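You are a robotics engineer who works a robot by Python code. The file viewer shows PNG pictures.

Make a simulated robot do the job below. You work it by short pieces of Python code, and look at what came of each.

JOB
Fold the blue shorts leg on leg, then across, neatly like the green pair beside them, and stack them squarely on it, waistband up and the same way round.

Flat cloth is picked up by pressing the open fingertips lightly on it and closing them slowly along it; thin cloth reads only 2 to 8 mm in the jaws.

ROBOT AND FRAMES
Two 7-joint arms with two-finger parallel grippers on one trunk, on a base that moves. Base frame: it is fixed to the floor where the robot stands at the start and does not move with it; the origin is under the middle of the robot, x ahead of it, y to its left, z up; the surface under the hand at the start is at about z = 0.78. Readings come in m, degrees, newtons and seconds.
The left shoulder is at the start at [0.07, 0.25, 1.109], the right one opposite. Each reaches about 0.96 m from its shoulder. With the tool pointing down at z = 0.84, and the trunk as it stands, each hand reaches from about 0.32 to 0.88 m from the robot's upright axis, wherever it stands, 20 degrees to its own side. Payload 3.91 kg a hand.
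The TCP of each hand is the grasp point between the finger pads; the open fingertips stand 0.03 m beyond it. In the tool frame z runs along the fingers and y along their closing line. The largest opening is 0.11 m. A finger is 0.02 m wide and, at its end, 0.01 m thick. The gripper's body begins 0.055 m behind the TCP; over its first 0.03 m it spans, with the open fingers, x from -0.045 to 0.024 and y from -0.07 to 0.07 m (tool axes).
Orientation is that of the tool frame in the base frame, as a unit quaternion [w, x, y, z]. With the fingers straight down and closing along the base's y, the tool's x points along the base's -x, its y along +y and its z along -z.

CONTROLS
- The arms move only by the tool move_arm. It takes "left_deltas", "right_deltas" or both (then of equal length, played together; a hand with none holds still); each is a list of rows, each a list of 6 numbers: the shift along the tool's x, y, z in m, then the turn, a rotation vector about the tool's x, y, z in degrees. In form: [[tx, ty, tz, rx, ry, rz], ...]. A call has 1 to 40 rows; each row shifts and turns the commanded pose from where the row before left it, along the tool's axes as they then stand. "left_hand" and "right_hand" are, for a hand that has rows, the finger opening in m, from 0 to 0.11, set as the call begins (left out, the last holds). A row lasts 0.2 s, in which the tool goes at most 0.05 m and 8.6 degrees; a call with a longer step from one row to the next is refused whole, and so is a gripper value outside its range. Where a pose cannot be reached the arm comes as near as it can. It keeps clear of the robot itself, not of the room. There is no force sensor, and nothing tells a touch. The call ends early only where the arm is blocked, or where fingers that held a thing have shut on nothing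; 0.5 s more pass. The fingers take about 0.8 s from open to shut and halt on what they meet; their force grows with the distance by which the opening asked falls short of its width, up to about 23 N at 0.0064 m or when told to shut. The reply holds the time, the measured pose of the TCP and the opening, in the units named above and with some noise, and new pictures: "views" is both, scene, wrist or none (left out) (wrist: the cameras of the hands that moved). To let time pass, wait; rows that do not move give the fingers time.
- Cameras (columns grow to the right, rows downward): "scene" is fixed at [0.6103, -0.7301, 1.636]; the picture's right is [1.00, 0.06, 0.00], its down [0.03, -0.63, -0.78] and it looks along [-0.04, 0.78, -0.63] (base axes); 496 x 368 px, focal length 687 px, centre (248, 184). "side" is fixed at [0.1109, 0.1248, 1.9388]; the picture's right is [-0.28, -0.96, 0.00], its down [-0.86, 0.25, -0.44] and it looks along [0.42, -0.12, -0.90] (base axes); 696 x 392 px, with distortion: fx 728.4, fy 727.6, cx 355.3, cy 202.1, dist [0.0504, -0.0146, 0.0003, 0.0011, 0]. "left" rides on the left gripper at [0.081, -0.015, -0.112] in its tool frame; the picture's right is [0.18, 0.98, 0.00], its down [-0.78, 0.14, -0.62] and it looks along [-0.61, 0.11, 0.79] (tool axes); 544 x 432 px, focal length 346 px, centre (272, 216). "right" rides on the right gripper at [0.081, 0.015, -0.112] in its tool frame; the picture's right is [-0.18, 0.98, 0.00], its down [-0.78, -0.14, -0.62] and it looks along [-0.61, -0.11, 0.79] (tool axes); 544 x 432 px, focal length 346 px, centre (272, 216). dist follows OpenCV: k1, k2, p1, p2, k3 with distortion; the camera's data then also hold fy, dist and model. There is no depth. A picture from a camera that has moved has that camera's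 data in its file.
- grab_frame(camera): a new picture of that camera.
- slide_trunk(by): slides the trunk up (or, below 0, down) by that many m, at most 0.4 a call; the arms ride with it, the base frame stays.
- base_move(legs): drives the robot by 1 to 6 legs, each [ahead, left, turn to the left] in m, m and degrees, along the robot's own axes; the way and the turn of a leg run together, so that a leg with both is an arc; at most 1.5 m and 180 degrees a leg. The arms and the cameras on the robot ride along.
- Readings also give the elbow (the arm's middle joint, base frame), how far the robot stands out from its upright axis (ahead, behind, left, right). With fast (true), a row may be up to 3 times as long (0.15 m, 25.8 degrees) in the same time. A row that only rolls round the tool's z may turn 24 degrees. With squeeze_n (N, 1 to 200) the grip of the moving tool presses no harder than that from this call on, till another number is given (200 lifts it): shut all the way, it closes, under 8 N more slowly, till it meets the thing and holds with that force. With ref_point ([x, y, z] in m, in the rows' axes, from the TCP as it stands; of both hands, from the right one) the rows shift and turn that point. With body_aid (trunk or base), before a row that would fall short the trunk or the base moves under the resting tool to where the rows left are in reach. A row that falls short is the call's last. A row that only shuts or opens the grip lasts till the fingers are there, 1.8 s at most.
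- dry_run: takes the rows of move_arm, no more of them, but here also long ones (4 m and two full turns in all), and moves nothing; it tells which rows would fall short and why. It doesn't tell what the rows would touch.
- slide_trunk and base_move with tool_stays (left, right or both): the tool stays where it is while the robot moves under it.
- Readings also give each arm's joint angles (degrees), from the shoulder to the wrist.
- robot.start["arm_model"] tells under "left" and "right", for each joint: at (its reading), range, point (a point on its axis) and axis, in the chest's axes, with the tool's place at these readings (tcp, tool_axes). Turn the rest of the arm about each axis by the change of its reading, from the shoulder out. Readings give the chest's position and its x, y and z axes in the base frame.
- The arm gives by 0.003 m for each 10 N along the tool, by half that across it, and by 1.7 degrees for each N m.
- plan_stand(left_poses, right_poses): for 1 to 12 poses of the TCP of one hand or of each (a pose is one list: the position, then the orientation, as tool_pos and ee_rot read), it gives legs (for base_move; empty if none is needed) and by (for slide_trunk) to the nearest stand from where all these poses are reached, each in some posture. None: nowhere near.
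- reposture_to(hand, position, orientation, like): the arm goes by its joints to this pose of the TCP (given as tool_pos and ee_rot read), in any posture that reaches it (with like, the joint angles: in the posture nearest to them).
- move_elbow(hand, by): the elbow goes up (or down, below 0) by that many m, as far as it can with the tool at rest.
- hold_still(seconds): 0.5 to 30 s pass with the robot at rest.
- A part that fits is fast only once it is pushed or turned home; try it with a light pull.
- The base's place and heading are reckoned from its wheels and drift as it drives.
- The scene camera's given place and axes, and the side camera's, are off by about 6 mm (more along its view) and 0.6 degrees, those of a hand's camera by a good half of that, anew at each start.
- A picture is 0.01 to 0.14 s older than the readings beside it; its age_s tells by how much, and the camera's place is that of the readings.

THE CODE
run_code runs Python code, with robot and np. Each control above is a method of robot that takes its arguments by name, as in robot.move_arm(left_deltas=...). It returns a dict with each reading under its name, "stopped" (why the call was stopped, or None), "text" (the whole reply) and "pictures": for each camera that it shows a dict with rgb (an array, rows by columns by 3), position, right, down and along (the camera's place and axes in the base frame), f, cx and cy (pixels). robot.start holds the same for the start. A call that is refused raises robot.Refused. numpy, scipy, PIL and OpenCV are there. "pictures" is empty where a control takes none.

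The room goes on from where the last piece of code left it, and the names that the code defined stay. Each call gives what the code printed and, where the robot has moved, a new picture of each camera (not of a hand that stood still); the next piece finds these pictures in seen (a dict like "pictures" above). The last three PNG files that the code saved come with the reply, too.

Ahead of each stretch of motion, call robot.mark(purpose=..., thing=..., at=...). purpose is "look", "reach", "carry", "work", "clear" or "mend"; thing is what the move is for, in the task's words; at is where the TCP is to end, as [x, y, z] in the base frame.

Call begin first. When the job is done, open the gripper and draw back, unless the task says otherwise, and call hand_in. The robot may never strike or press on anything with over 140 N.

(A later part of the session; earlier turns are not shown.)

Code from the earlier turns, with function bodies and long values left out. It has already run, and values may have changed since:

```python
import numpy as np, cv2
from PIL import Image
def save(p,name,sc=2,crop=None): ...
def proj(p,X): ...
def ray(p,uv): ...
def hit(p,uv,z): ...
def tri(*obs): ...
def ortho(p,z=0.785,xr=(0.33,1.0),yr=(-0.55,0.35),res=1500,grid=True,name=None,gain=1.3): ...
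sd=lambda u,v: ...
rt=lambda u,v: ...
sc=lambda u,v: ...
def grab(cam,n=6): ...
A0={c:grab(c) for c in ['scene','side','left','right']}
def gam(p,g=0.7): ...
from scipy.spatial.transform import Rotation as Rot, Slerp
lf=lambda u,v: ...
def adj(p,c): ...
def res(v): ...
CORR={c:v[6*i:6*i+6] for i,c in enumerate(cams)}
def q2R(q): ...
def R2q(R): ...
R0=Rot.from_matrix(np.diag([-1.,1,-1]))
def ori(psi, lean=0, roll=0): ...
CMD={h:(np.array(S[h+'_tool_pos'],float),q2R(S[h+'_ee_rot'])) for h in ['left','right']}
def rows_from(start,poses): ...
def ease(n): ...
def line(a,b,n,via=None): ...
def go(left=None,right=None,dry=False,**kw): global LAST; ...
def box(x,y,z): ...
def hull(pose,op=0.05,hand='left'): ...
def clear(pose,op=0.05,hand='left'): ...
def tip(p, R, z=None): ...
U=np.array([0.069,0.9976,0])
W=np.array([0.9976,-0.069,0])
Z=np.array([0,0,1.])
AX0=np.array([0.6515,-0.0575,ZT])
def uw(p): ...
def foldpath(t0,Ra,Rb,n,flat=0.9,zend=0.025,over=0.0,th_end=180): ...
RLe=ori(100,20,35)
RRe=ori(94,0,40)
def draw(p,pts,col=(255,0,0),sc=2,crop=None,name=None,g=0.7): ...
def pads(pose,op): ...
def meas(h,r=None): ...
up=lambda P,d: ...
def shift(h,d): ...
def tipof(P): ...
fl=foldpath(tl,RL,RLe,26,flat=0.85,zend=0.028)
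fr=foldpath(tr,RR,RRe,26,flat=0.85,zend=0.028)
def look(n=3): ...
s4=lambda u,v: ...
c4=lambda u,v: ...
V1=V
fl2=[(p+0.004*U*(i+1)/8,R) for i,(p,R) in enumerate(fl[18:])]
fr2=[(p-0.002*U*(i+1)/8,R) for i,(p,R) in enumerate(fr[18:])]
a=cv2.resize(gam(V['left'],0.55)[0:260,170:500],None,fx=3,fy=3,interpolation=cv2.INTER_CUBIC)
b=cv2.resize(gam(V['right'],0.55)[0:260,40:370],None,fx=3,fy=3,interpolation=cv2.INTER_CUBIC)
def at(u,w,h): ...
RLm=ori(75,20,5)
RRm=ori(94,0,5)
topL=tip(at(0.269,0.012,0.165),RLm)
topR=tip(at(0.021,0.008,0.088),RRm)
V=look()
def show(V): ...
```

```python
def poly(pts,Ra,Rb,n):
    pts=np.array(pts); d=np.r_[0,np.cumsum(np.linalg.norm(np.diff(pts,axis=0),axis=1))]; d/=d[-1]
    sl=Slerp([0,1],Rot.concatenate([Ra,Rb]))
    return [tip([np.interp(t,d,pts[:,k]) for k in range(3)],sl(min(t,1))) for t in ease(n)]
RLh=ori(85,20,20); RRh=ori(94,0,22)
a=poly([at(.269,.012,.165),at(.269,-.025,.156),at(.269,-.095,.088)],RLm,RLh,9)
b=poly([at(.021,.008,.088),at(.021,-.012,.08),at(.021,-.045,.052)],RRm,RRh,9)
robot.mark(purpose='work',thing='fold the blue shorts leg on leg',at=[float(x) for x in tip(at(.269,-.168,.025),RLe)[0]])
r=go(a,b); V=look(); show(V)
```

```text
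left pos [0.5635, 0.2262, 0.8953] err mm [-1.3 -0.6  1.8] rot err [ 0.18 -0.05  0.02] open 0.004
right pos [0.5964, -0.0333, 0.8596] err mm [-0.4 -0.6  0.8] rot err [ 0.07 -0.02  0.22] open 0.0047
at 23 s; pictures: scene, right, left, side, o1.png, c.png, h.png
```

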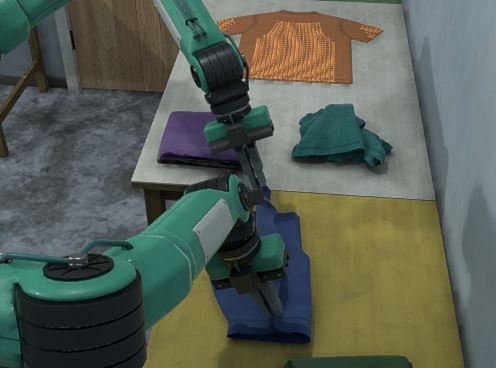

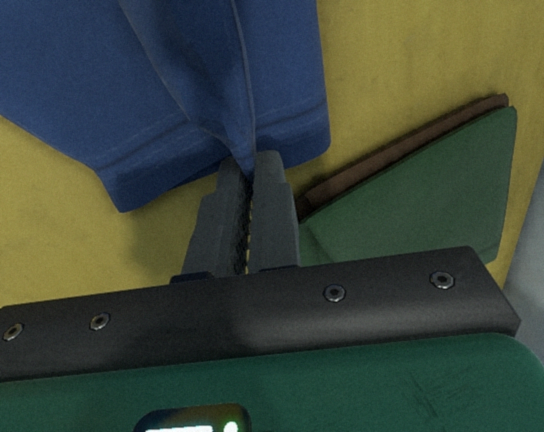

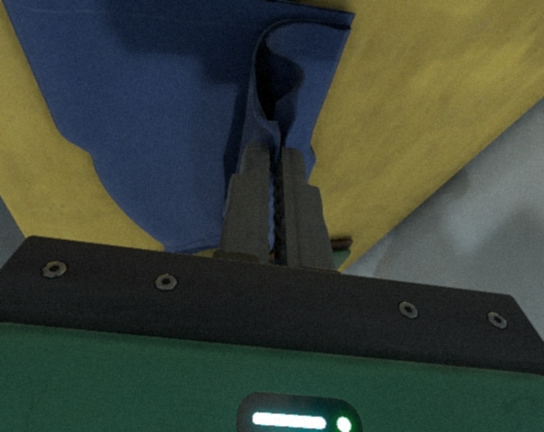

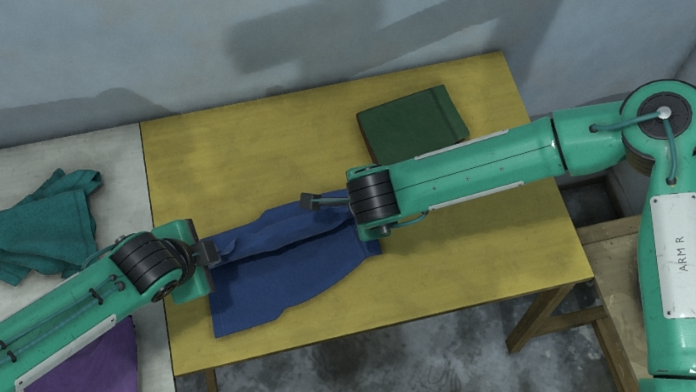

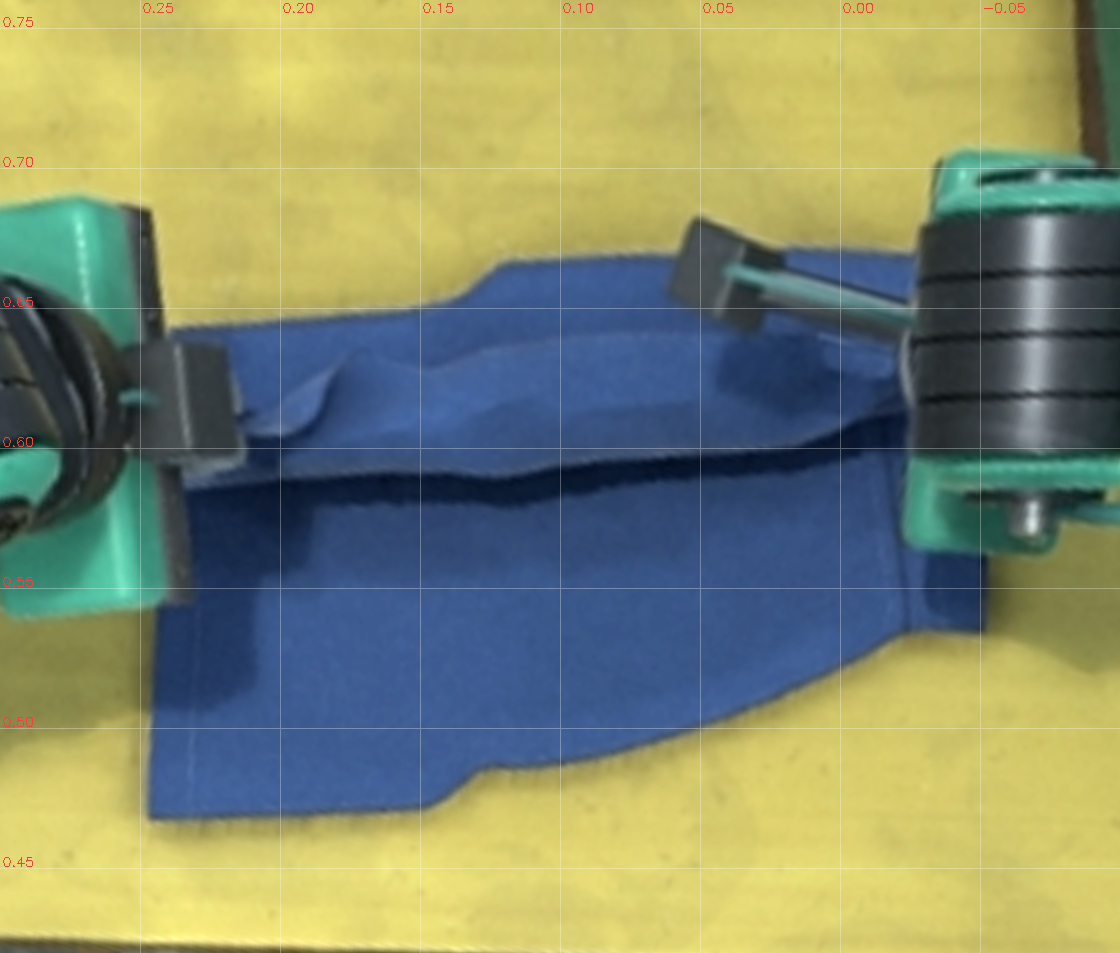

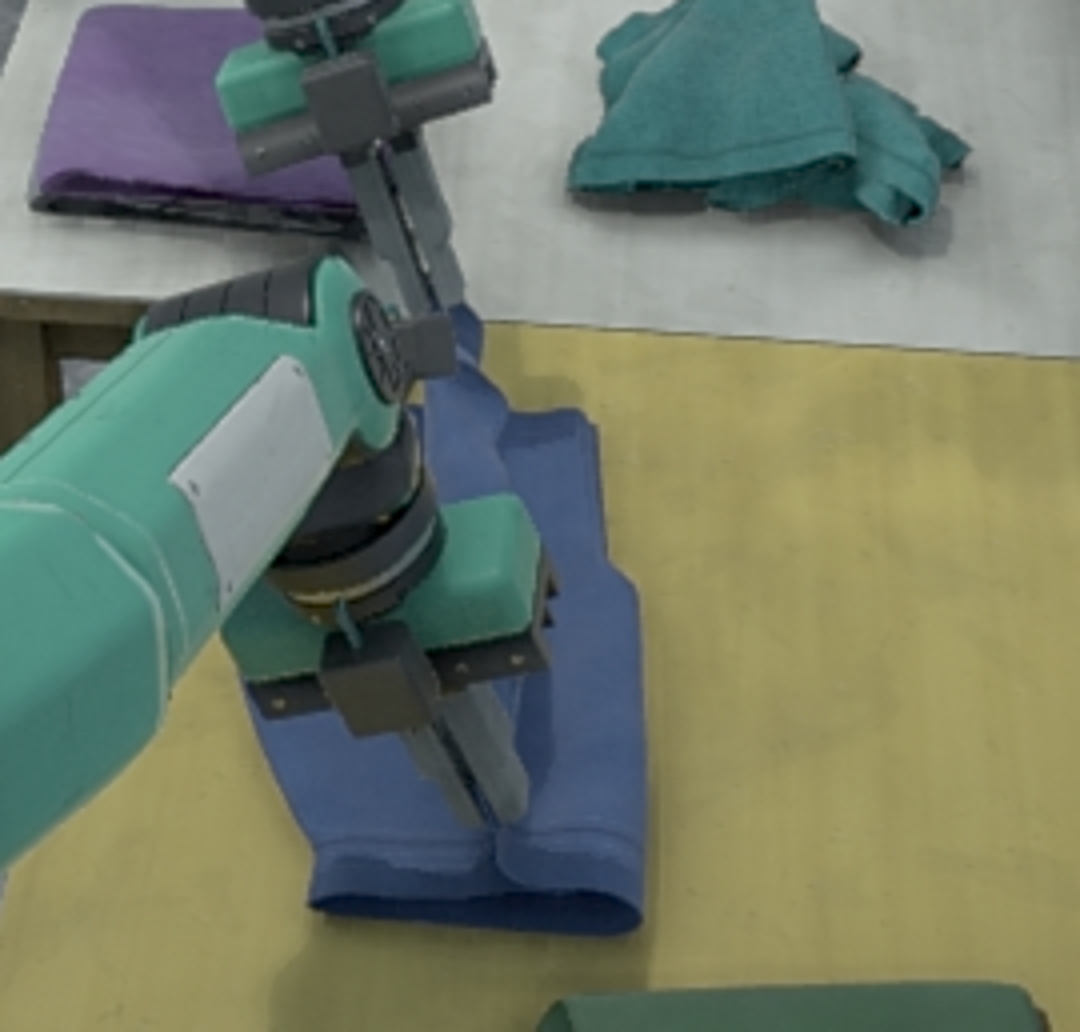

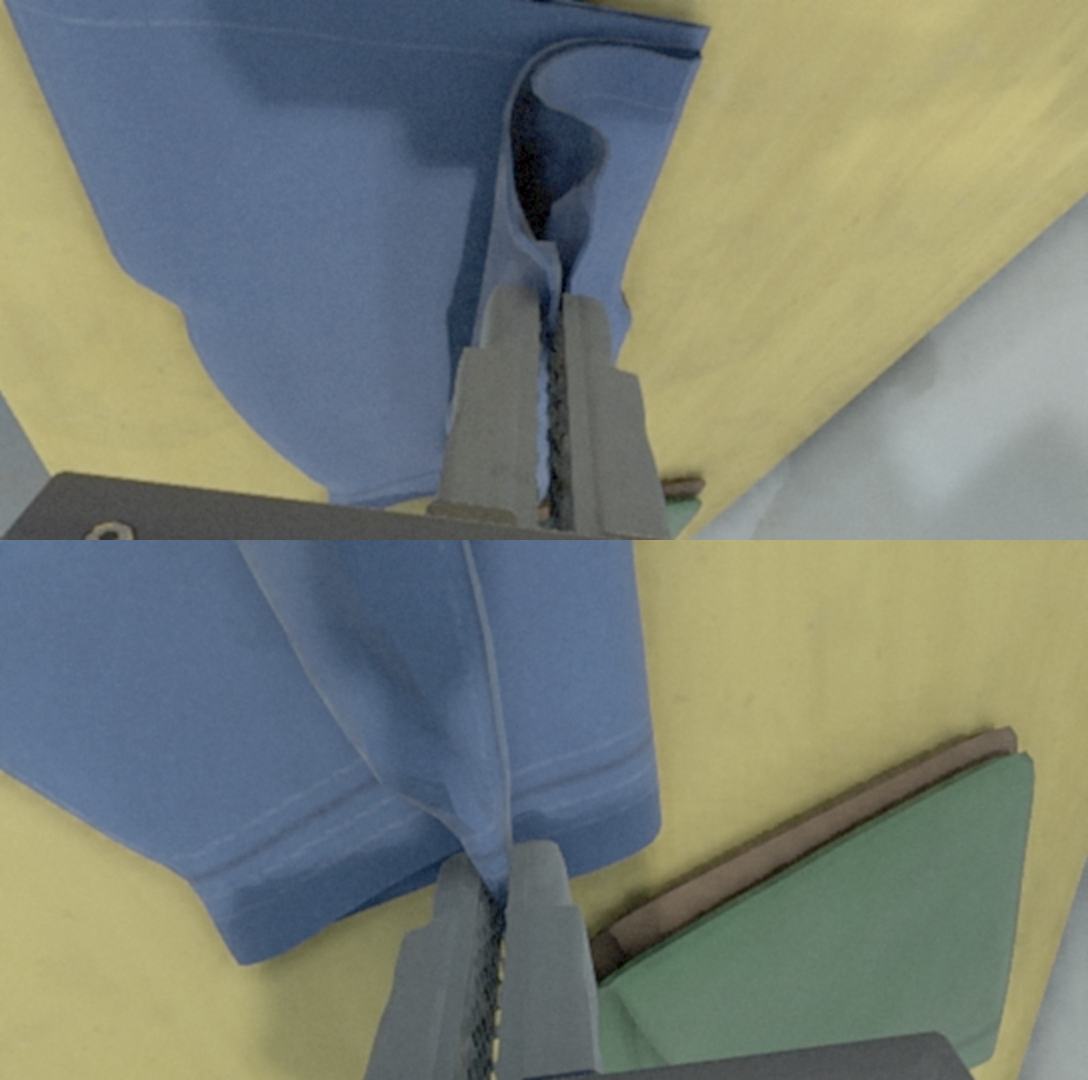

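```python
a=poly([at(.269,-.095,.088),at(.271,-.172,.027)],RLh,RLe,8)
b=poly([at(.021,-.045,.052),at(.021,-.066,.05),at(.021,-.09,.03)],RRh,RRe,8)
r=go(a,b); V=look(); show(V)
```

```text
left pos [0.4832, 0.237, 0.8306] err mm [-1.3 -0.6  1.5] rot err [-0.07 -0.09  0.11] open 0.004
right pos [0.5427, -0.0282, 0.833] err mm [-1.2  0.8  1. ] rot err [ 0.38 -0.14  0.35] open 0.0047
at 25 s; pictures: scene, right, left, side, o1.png, c.png, h.png
```

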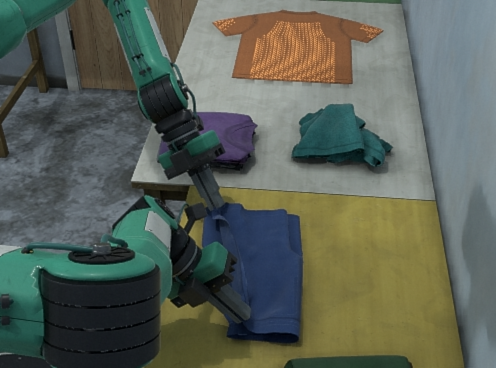

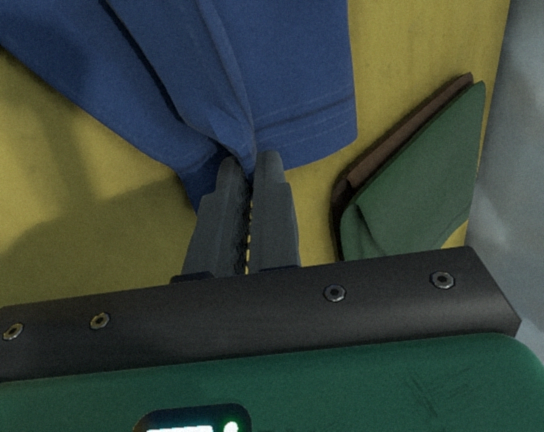

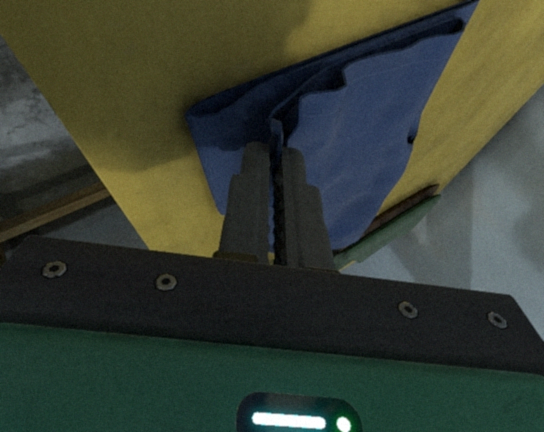

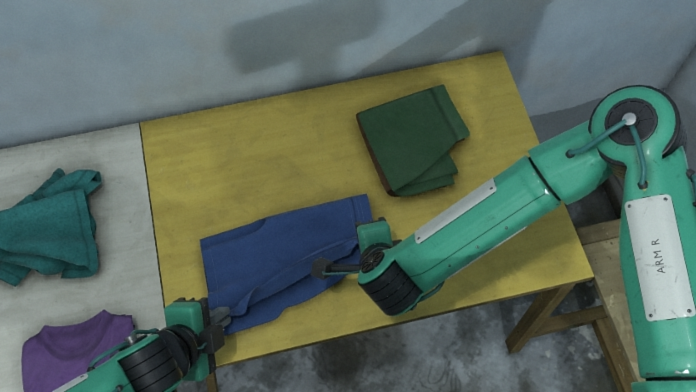

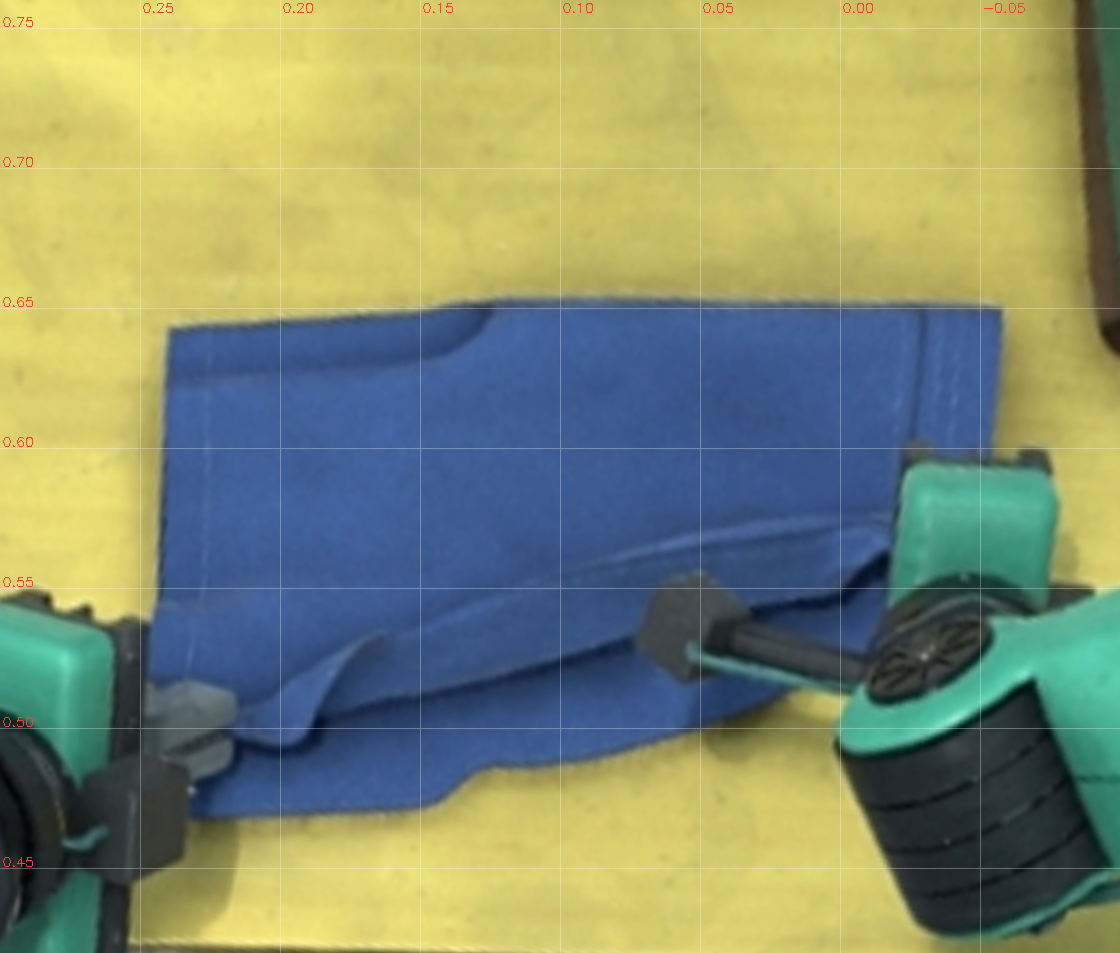

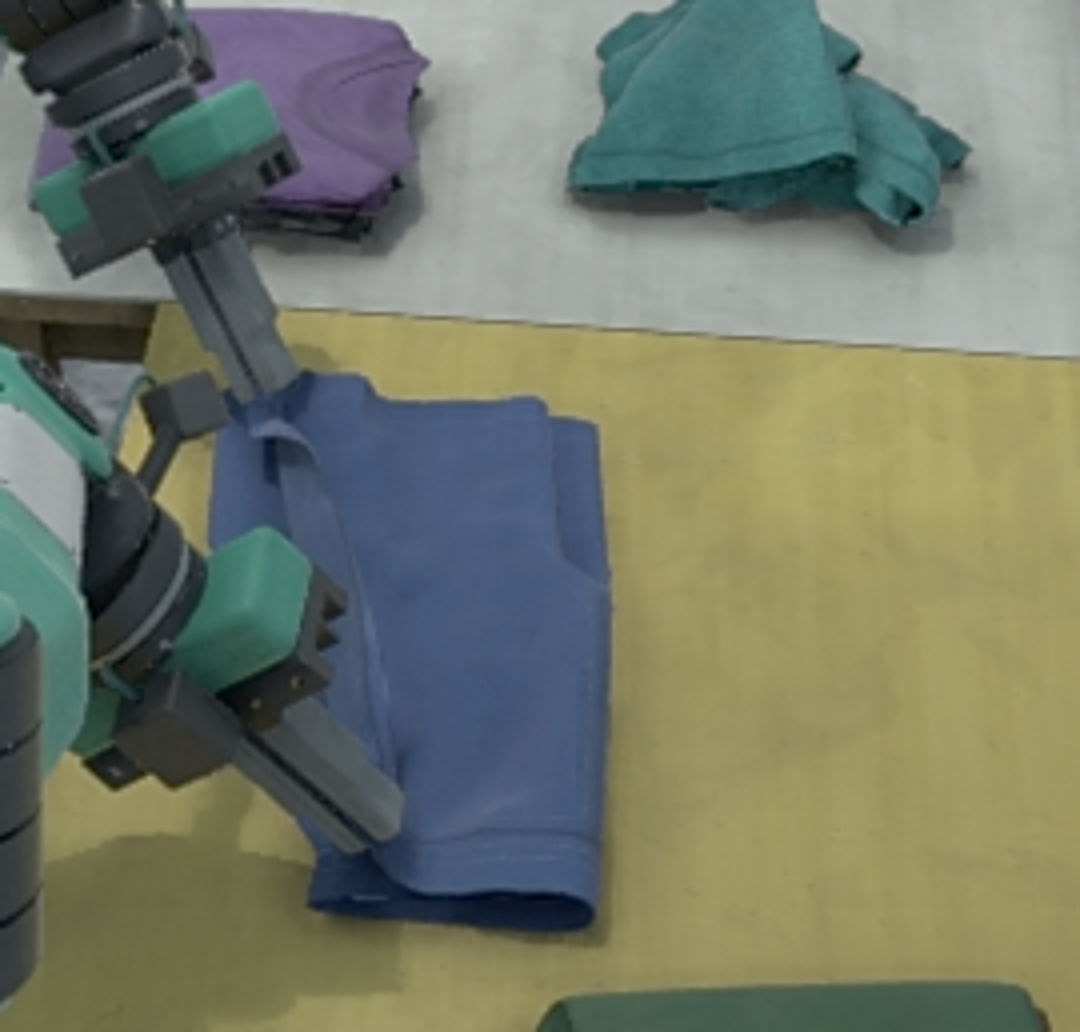

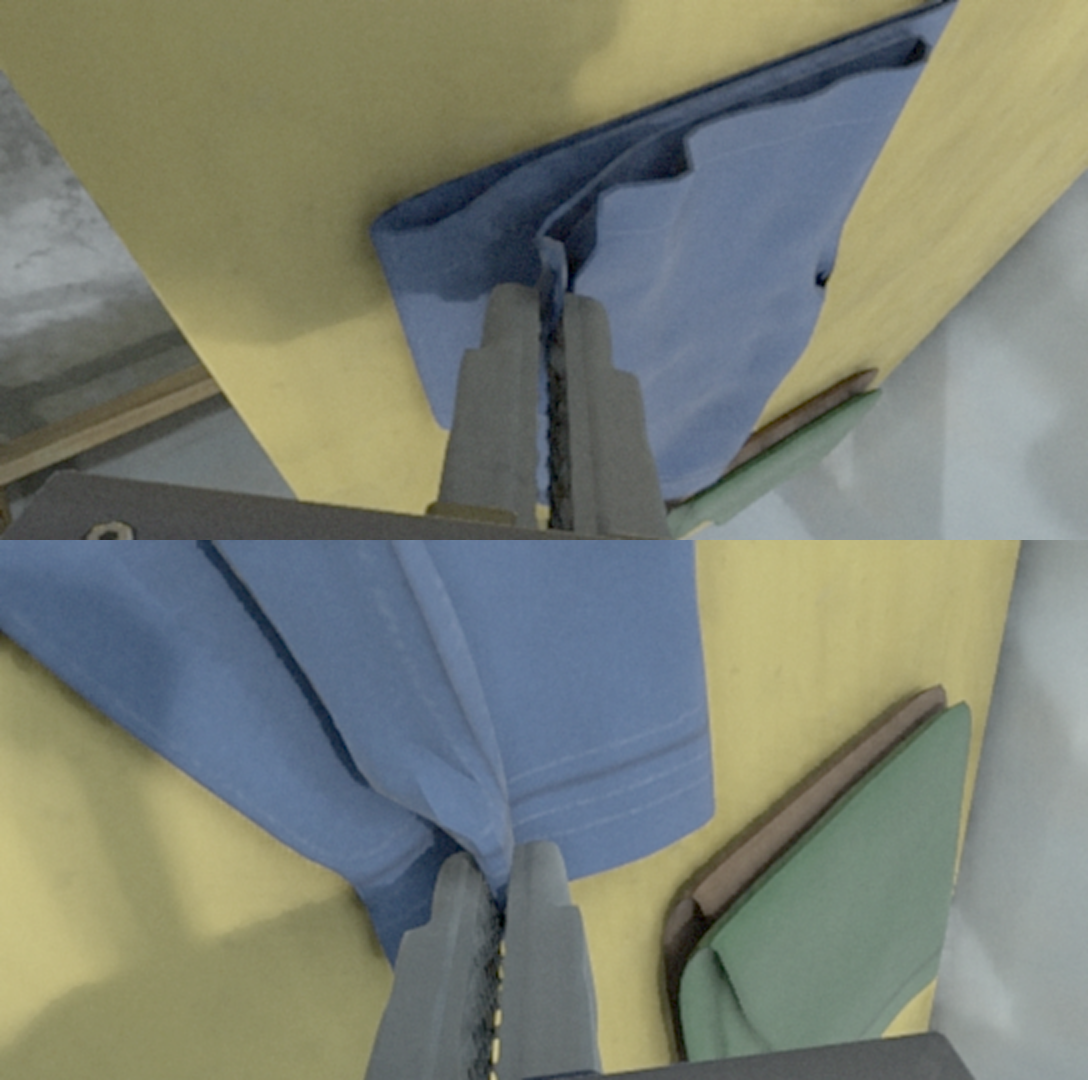

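```python
def back(h,d,extra=(0,0,0)):
    p,R=CMD[h]; return (p-R.apply([0,0,d])+np.asarray(extra),R)
a=back('left',0.03,-0.012*W); b=back('right',0.03,-0.012*W)
robot.mark(purpose='clear',thing='blue shorts, folded leg on leg',at=[float(x) for x in a[0]])
r=go([CMD['left']]*2+line(CMD['left'],a,4),[CMD['right']]*2+line(CMD['right'],b,4),left_hand=0.04,right_hand=0.04)
V=look(); show(V)
```

```text
left pos [0.4582, 0.2512, 0.8532] err mm [-0.2 -0.2  1. ] rot err [0.14 0.05 0.06] open 0.04
right pos [0.513, -0.0275, 0.8558] err mm [ 0.3 -0.7  0.8] rot err [-0.02  0.03  0.02] open 0.0396
at 27 s; pictures: scene, right, left, side, o1.png, c.png, h.png
```

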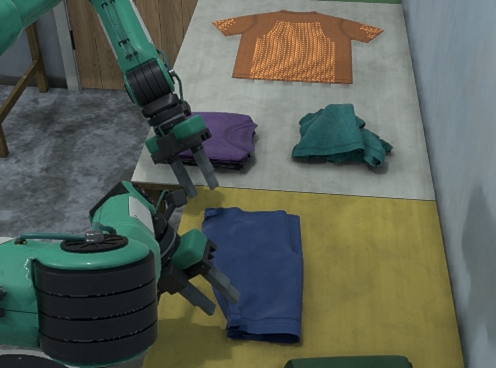

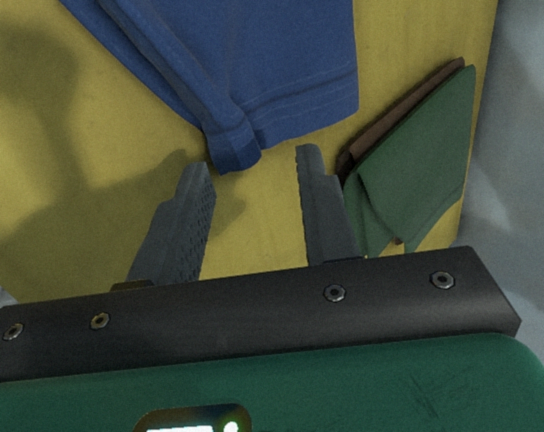

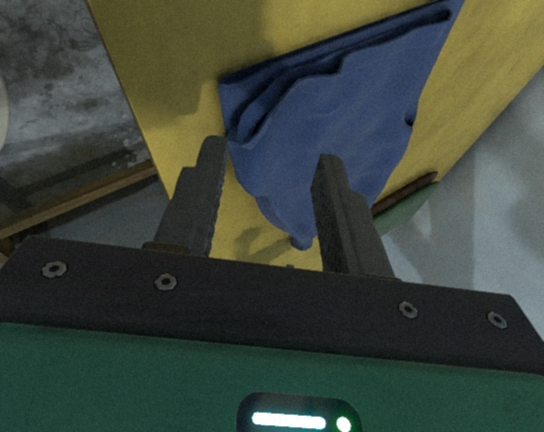

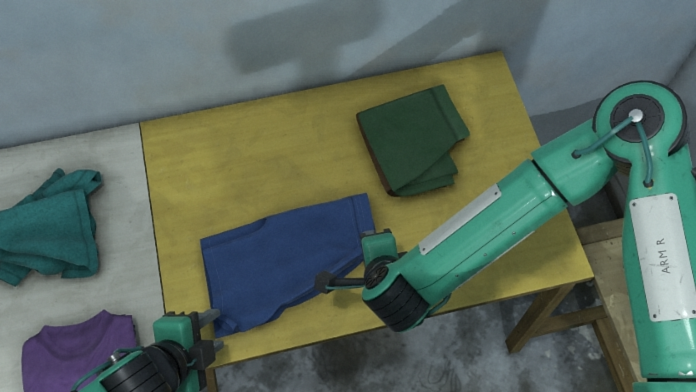

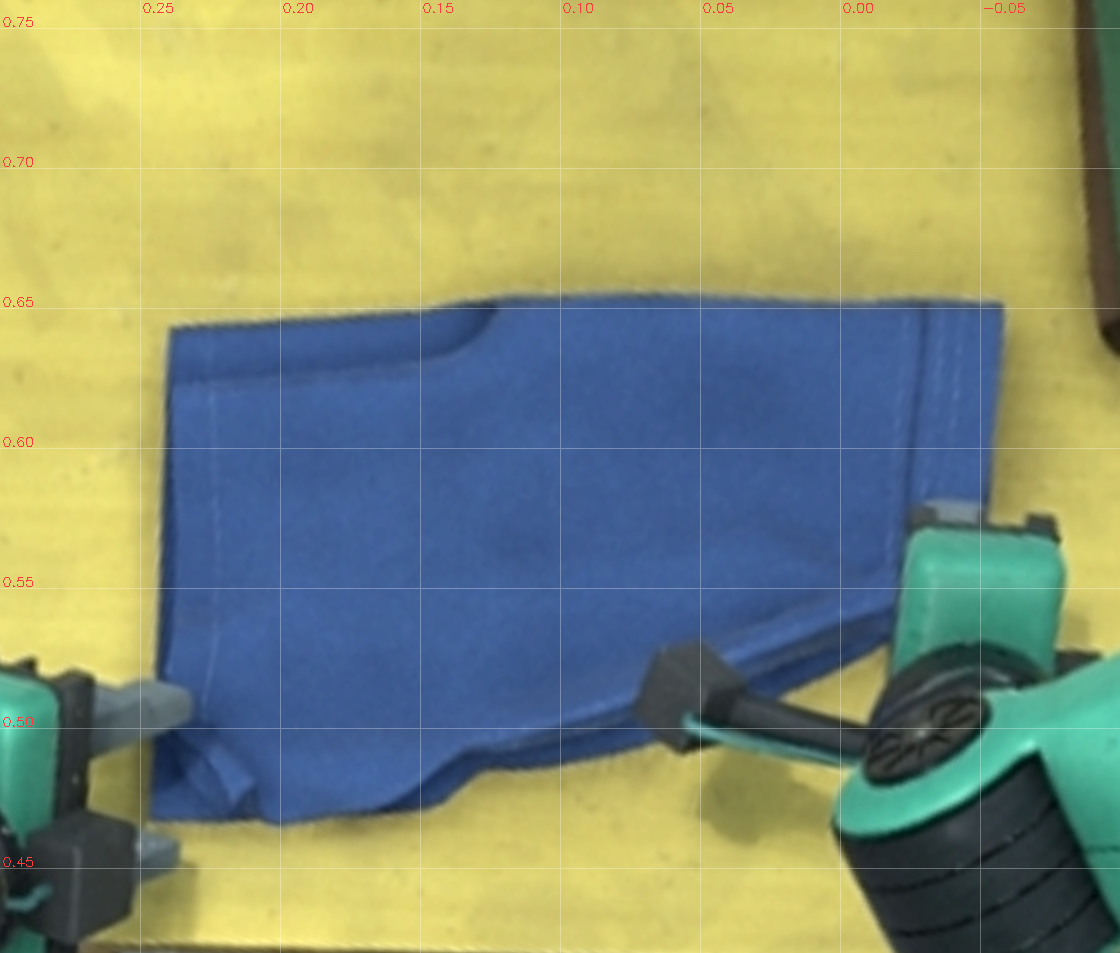

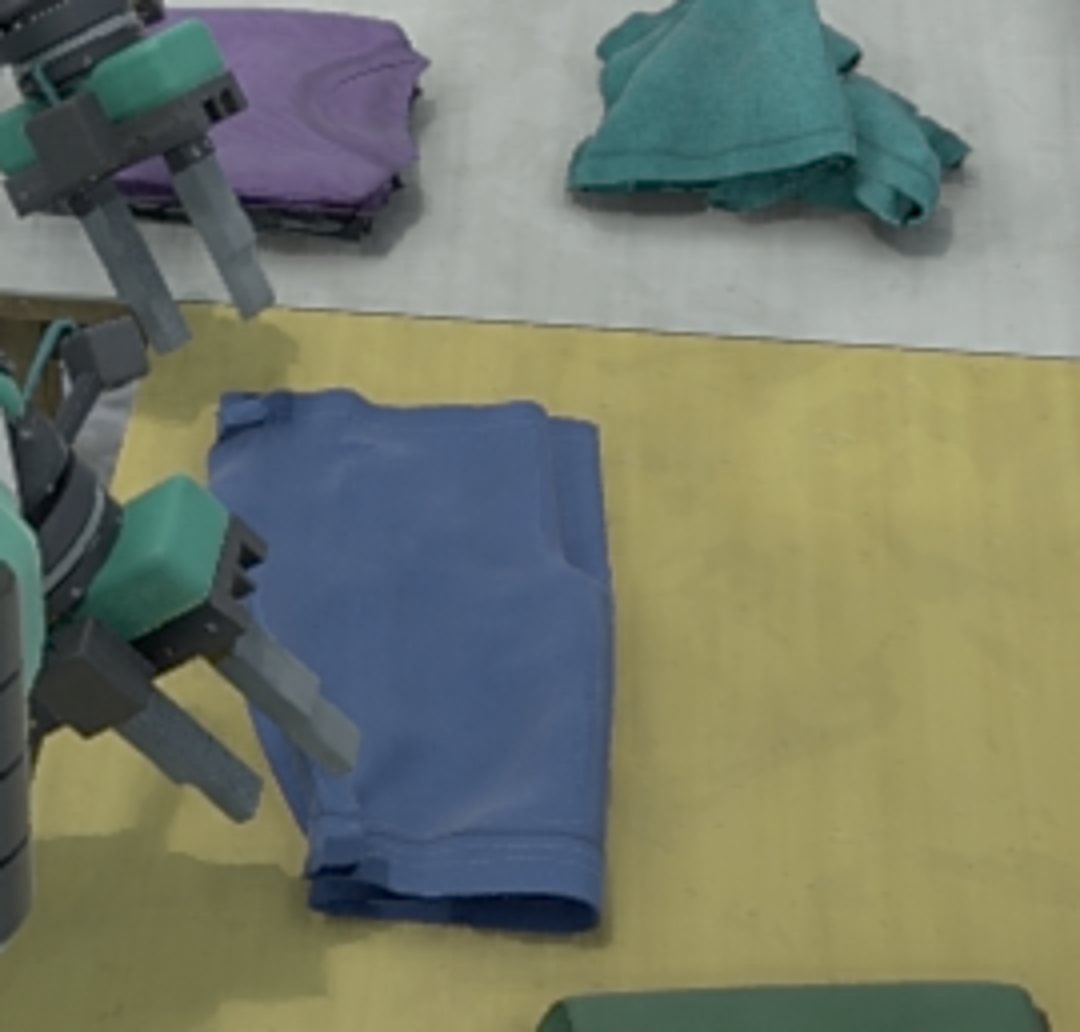

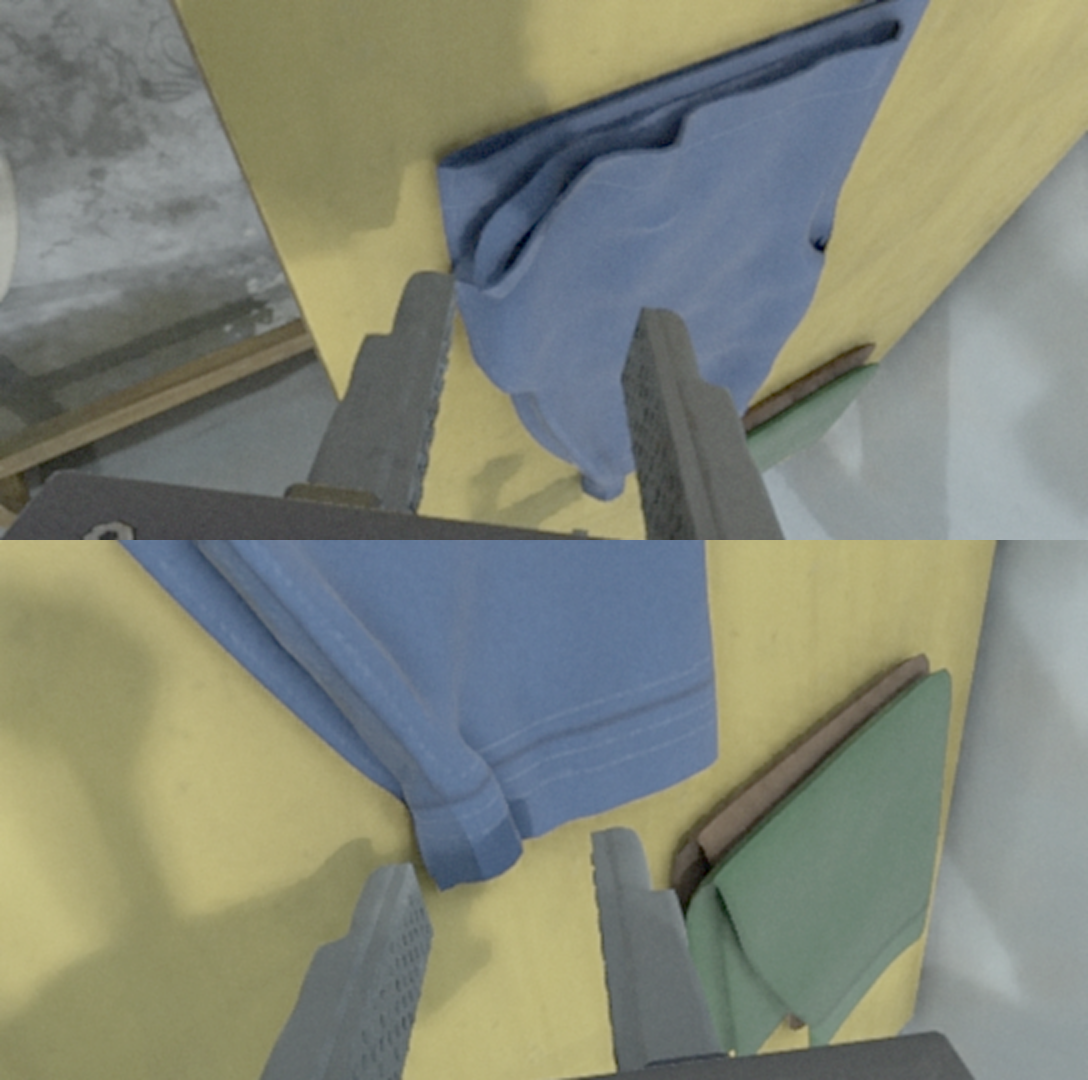

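```python
V3=V
sideP=adj(grab('side',8),CORR['side'])
save(gam(sideP,0.6),'s.png',8,(345,70,485,210))
save(gam(V3['right'],0.5),'r.png',5,(320,40,500,270))
```

```text
at 27 s; pictures: s.png, r.png
```

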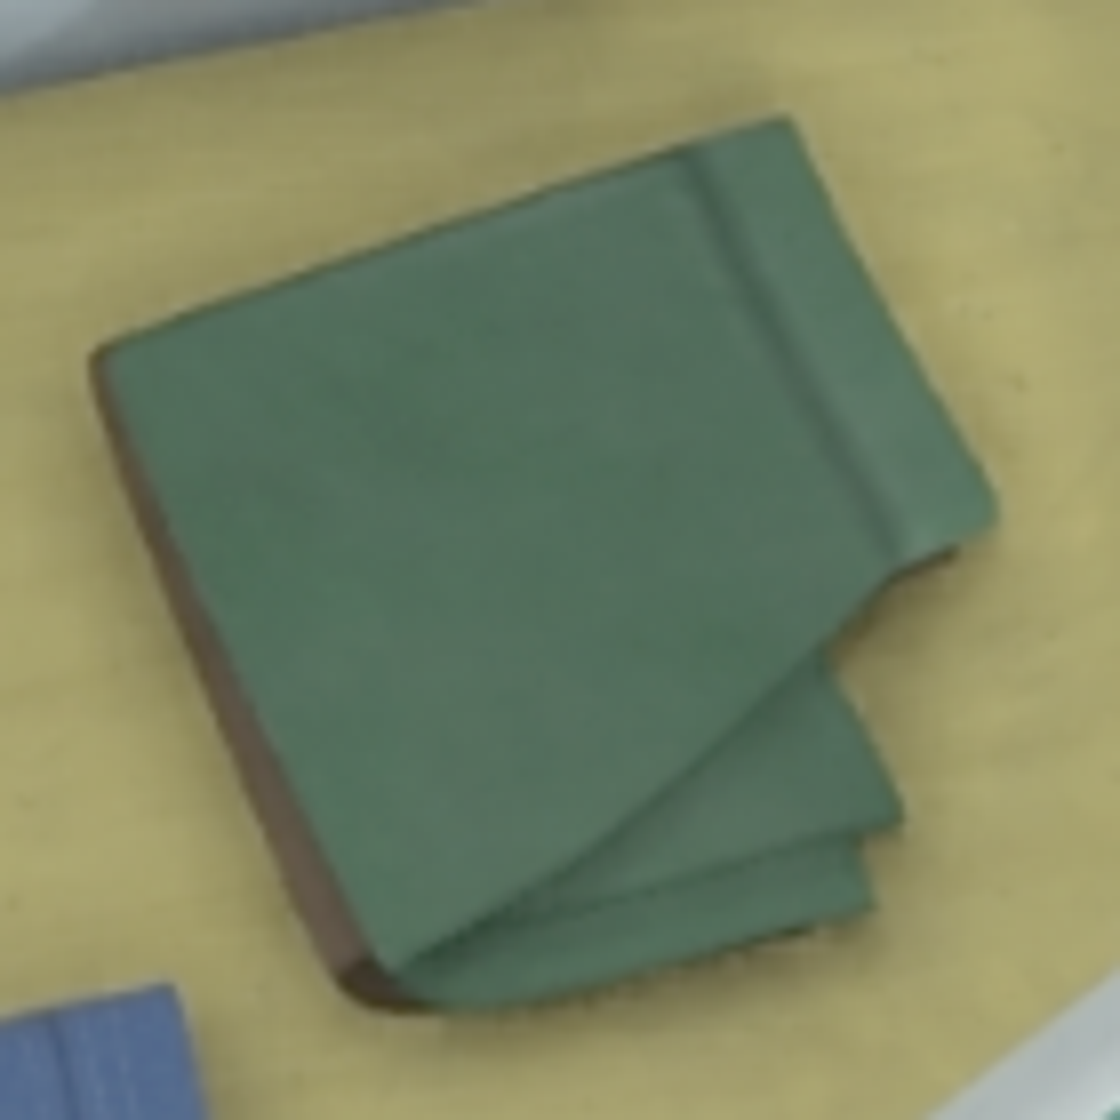

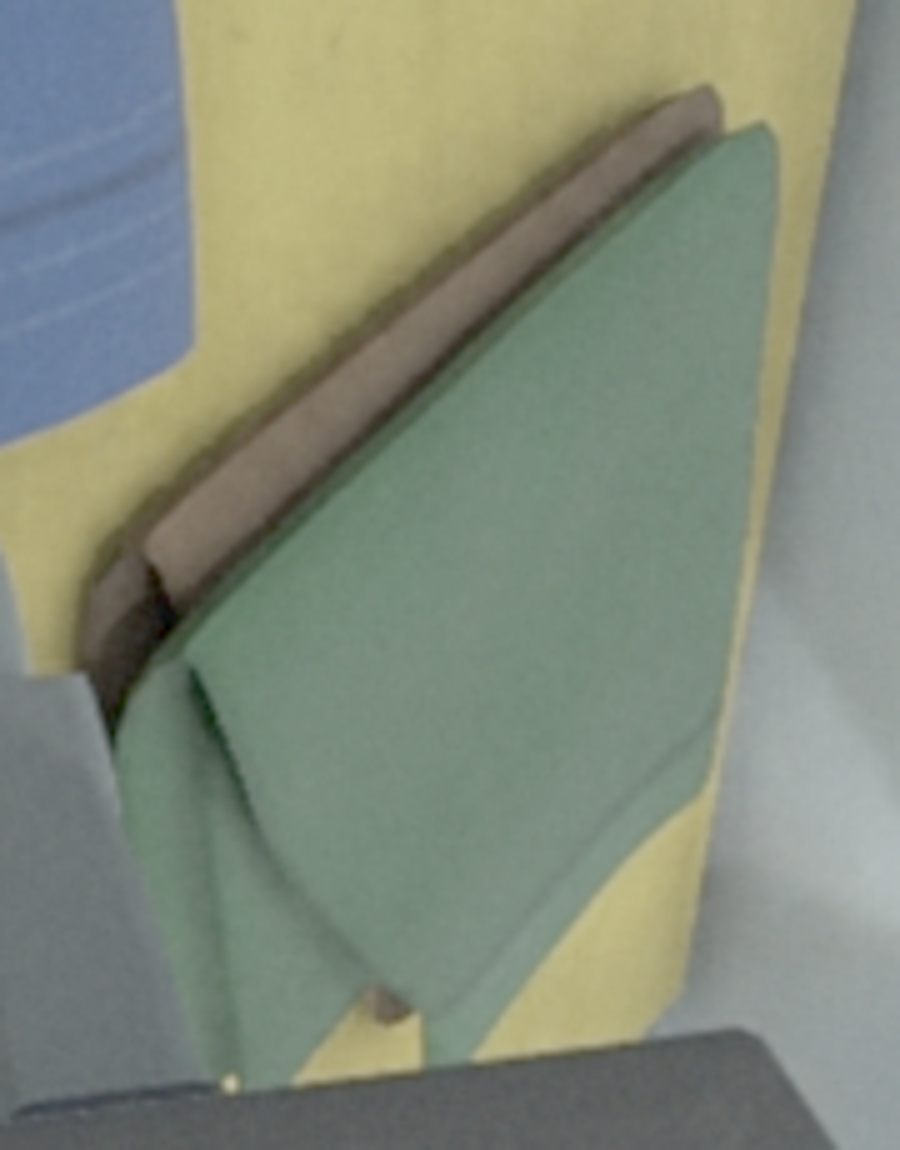

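```python
s8=lambda u,v:np.array([345+u/8,70+v/8])-0.44
r7=lambda u,v:np.array([170+u/7,130+v/7])-0.43
r5=lambda u,v:np.array([320+u/5,40+v/5])-0.4
r4=lambda u,v:np.array([260+u/4,50+v/4])-0.375
AR=adj(A0['right'],CORR['right']); R3=V3['right']; R1=V1['right']
G={}
G['waist_far']=tri((sideP,s8(792,117)),(AR,r7(313,1005)),(R3,r5(706,795)),(R1,r4(785,717)))
G['waist_near']=tri((sideP,s8(998,520)),(AR,r7(122,650)))
G['band_far']=tri((sideP,s8(688,152)),(AR,r7(420,988)),(R3,r5(718,710)),(R1,r4(788,657)))
G['band_near']=tri((sideP,s8(897,572)),(AR,r7(222,612)),(R3,r5(425,1025)))
G['fold_far']=tri((sideP,s8(105,355)),(AR,r7(1003,860)),(R3,r5(768,125)),(R1,r4(797,168)))
G['fold_near']=tri((sideP,s8(390,972)),(AR,r7(822,232)),(R3,r5(187,657)),(R1,r4(145,597)))
G['hem_up']=tri((sideP,s8(904,822)),(AR,r7(232,353)))
G['hem_low']=tri((sideP,s8(875,908)),(AR,r7(270,263)))
G['brown_fold_near']=tri((sideP,s8(358,952)),(AR,r7(865,237)),(R3,r5(145,548)))
for k,v_ in G.items(): print(k,v_)
```

```text
waist_far (array([ 0.8274, -0.2632,  0.7957]), [[1.0, 0.8], [-0.8, -0.9], [1.9, -1.8], [1.2, -0.6]])
waist_near (array([ 0.7111, -0.2709,  0.7981]), [[0.1, -0.0], [0.1, -0.0]])
band_far (array([ 0.8244, -0.2354,  0.797 ]), [[0.6, 0.7], [-1.1, -1.1], [1.8, -0.6], [1.7, -1.6]])
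band_near (array([ 0.7052, -0.2466,  0.7952]), [[0.9, 0.1], [0.2, -1.0], [1.6, -1.2]])
fold_far (array([ 0.8098, -0.0885,  0.7956]), [[0.4, -0.1], [-0.4, -0.9], [0.5, -0.7], [1.5, -0.7]])
fold_near (array([ 0.6367, -0.1044,  0.7962]), [[0.6, 1.3], [-0.1, -0.7], [0.7, -0.9], [3.4, -0.6]])
hem_up (array([ 0.6479, -0.2277,  0.7882]), [[0.1, -0.0], [0.1, -0.0]])
hem_low (array([ 0.6302, -0.2148,  0.786 ]), [[0.0, -0.0], [0.0, -0.0]])
brown_fold_near (array([ 0.6532, -0.1   ,  0.7753]), [[-1.2, 1.6], [-2.0, 1.0], [1.5, -0.6]])
at 27 s; pictures: none, as the robot has not moved
```

```python
from scipy.spatial import cKDTree
def dense(x,y,z,s=0.008):
    g=lambda a:np.linspace(a[0],a[1],max(2,int((a[1]-a[0])/s)+1))
    return box(g(x),g(y),g(z))
def cloud(pose,hand,op=0.06):
    s=-0.015 if hand=='left' else 0.015
    w=dense([-.055,.055],[-.055,.055],[-.245,-.115]); w=w[np.hypot(w[:,0],w[:,1])<=0.056]
    P=np.vstack([dense([-.012,.012],[-op/2-.02,op/2+.02],[-.055,.03]),dense([-.045,.024],[-.07,.07],[-.115,-.055]),w,dense([.0,.105],[s-.02,s+.02],[-.15,-.095])])
    return pose[0]+pose[1].apply(P)
def gap(a,b): return round(float(cKDTree(cloud(a,'left')).query(cloud(b,'right'))[0].min()),3)
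def Ry(a): return Rot.from_euler('y',a,degrees=True)
def Rz(a): return Rot.from_euler('z',a,degrees=True)
def Rx(a): return Rot.from_euler('x',a,degrees=True)
LN,LF=36,12
HALF=0.052
def pair(c,yaw,roll,half=HALF):
    F=Rz(yaw)*Rx(-roll); c=np.asarray(c,float)
    return tip(c+F.apply([-half,0,0.0035]),F*Ry(-LN)*R0), tip(c+F.apply([half,0,0.001]),F*Ry(-LF)*Rz(180)*R0)
C0=np.array([0.568,0.1155,0.787]); Y0=-2.7; Y1=5.5
U2=Rz(Y1).apply([0,1,0]); W2=Rz(Y1).apply([1,0,0])
F0=np.array([0.8098,-0.0885,0])-W2*(0.003+0.087)
ZP=0.805
def onp(u,h,w=0): return F0+u*U2+w*W2+Z*(ZP+h)
g=pair(C0,Y0,0); pre=pair(C0+[0,0,0.045],Y0,0)
print('gap',gap(*g),clear(g[0],.06),clear(g[1],.06,'right'))
pl=line(CMD['left'],pre[0],16,via=[0.44,0.20,0.90]); pr=line(CMD['right'],pre[1],16,via=[0.62,0.0,0.90])
print([gap(a,b) for a,b in zip(pl,pr)])
keys=[g,pair(C0+[0.01,-0.01,0.1],Y0,0),pair([0.62,0.03,0.97],0,10),pair(onp(-0.1,0.175),Y1,20),pair(onp(-0.185,0.15),Y1,25),pair(onp(-0.11,0.09),Y1,35),pair(onp(-0.03,0.025),Y1,45)]
go(pl[1::2]+[k[0] for k in keys],pr[1::2]+[k[1] for k in keys],dry=True)
print(clear(keys[-1][0],.03),clear(keys[-1][1],.03,'right'),clear(keys[-3][1],.03,'right'))
```

```text
gap 0.046 {'tips': (0.379, 0.006), 'fing': (0.4, 0.037), 'body': (0.4, 0.066), 'wrist': (0.432, 0.101), 'cam': (0.51, 0.053)} {'tips': (0.273, 0.007), 'fing': (0.279, 0.046), 'body': (0.277, 0.083), 'wrist': (0.261, 0.145), 'cam': (0.21, 0.144)}
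[0.139, 0.133, 0.128, 0.127, 0.131, 0.127, 0.114, 0.104, 0.084, 0.066, 0.054, 0.047, 0.045, 0.045, 0.047, 0.046]
every row is in reach
{'tips': (0.213, 0.032), 'fing': (0.237, 0.045), 'body': (0.239, 0.043), 'wrist': (0.281, 0.095), 'cam': (0.348, 0.078)} {'tips': (0.108, 0.033), 'fing': (0.117, 0.051), 'body': (0.116, 0.054), 'wrist': (0.112, 0.116), 'cam': (0.058, 0.142)} {'tips': (0.087, 0.164), 'fing': (0.094, 0.194), 'body': (0.09, 0.214), 'wrist': (0.086, 0.285), 'cam': (0.031, 0.296)}
at 27 s; pictures: scene, side
```

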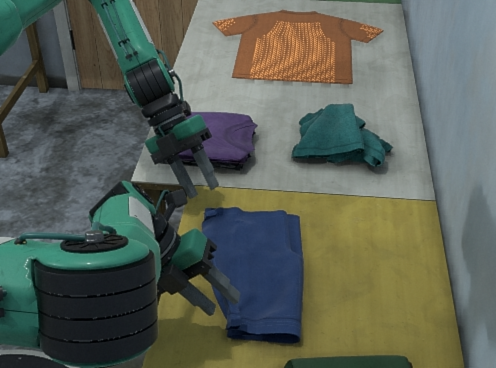

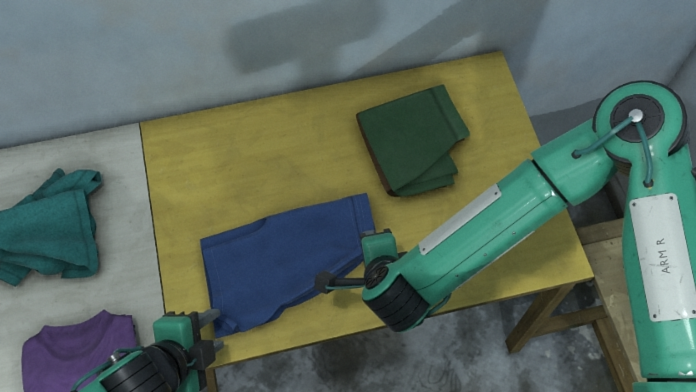

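```python
LN,LF=38,15
def pair(c,yaw,rl=0,rr=0,half=HALF):
    F=Rz(yaw); c=np.asarray(c,float)
    return tip(c+F.apply([-half,0,0.0035]),F*Rx(-rl)*Ry(-LN)*R0), tip(c+F.apply([half,0,0.001]),F*Rx(-rr)*Ry(-LF)*Rz(180)*R0)
g=pair(C0,Y0); pre=pair(C0+[0,0,0.035],Y0)
pl=line(CMD['left'],pre[0],16,via=[0.44,0.20,0.89]); pr=line(CMD['right'],pre[1],16,via=[0.62,0.0,0.89])
keys=[g,pair(C0+[0.01,-0.01,0.1],Y0),pair([0.62,0.03,0.97],0,15,5),pair(onp(-0.1,0.175),Y1,28,10),pair(onp(-0.185,0.15),Y1,33,12),pair(onp(-0.11,0.09),Y1,42,22),pair(onp(-0.03,0.025),Y1,50,35)]
print([gap(*k) for k in keys],min(gap(a,b) for a,b in zip(pl,pr)))
d=go(pl[1::2]+[k[0] for k in keys],pr[1::2]+[k[1] for k in keys],dry=True)
assert 'every row' in d['text']
robot.mark(purpose='reach',thing='blue shorts, at the line of the fold across',at=[float(x) for x in g[0][0]])
r=go(pl,pr,left_hand=0.062,right_hand=0.062); print(r['text'])
V=look(); V4=V
draw(V['left'],pads(g[0],0.062)+pads(meas('left'),0.062),name='l.png',g=0.55)
draw(V['right'],pads(g[1],0.062)+pads(meas('right'),0.062),name='r.png',g=0.55);
```

```text
[0.042, 0.042, 0.04, 0.037, 0.036, 0.036, 0.039] 0.042
every row is in reach
left pos [0.4972, 0.119, 0.8499] err mm [-0.4  0.2  0.8] rot err [ 0.14  0.18 -0.16] open 0.0619
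right pos [0.6119, 0.113, 0.8523] err mm [-0.3 -0.4  0.3] rot err [-0.11  0.06  0.03] open 0.0616
clock: 30.6
left_tool_pos: [0.4972, 0.119, 0.8499]
left_ee_rot: [0.324, 0.024, 0.946, -0.007]
left_opening: 0.0619
left_joint angles: [75.0, 40.2, -94.6, 132.3, 33.8, -88.1, 91.6]
left_elbow: [0.3771, 0.493, 1.0261]
right_tool_pos: [0.6119, 0.113, 0.8523]
right_ee_rot: [0.004, 0.991, -0.023, 0.13]
right_opening: 0.0616
right_joint angles: [86.8, 1.8, -96.5, 80.6, -107.4, 81.0, 84.0]
right_elbow: [0.4701, -0.2429, 1.0851]
left joints allow a turn about the tool's z of: [300.0, -160.0]
right joints allow a turn about the tool's z of: [90.0, -250.0]
trunk travel left (down, up): [-0.544, 0.396]
robot x, y, heading: [-0.003, 0.0016, -0.2]
stands out: [0.68, 0.29, 0.56, 0.31]
chest position: [0.0044, 0.0013, 1.1095]
chest axes: [[1.0, 0.0, -0.004], [0.0, 1.0, -0.0011], [0.004, 0.0011, 1.0]]
at 31 s; pictures: scene, right, left, side, l.png, r.png
```

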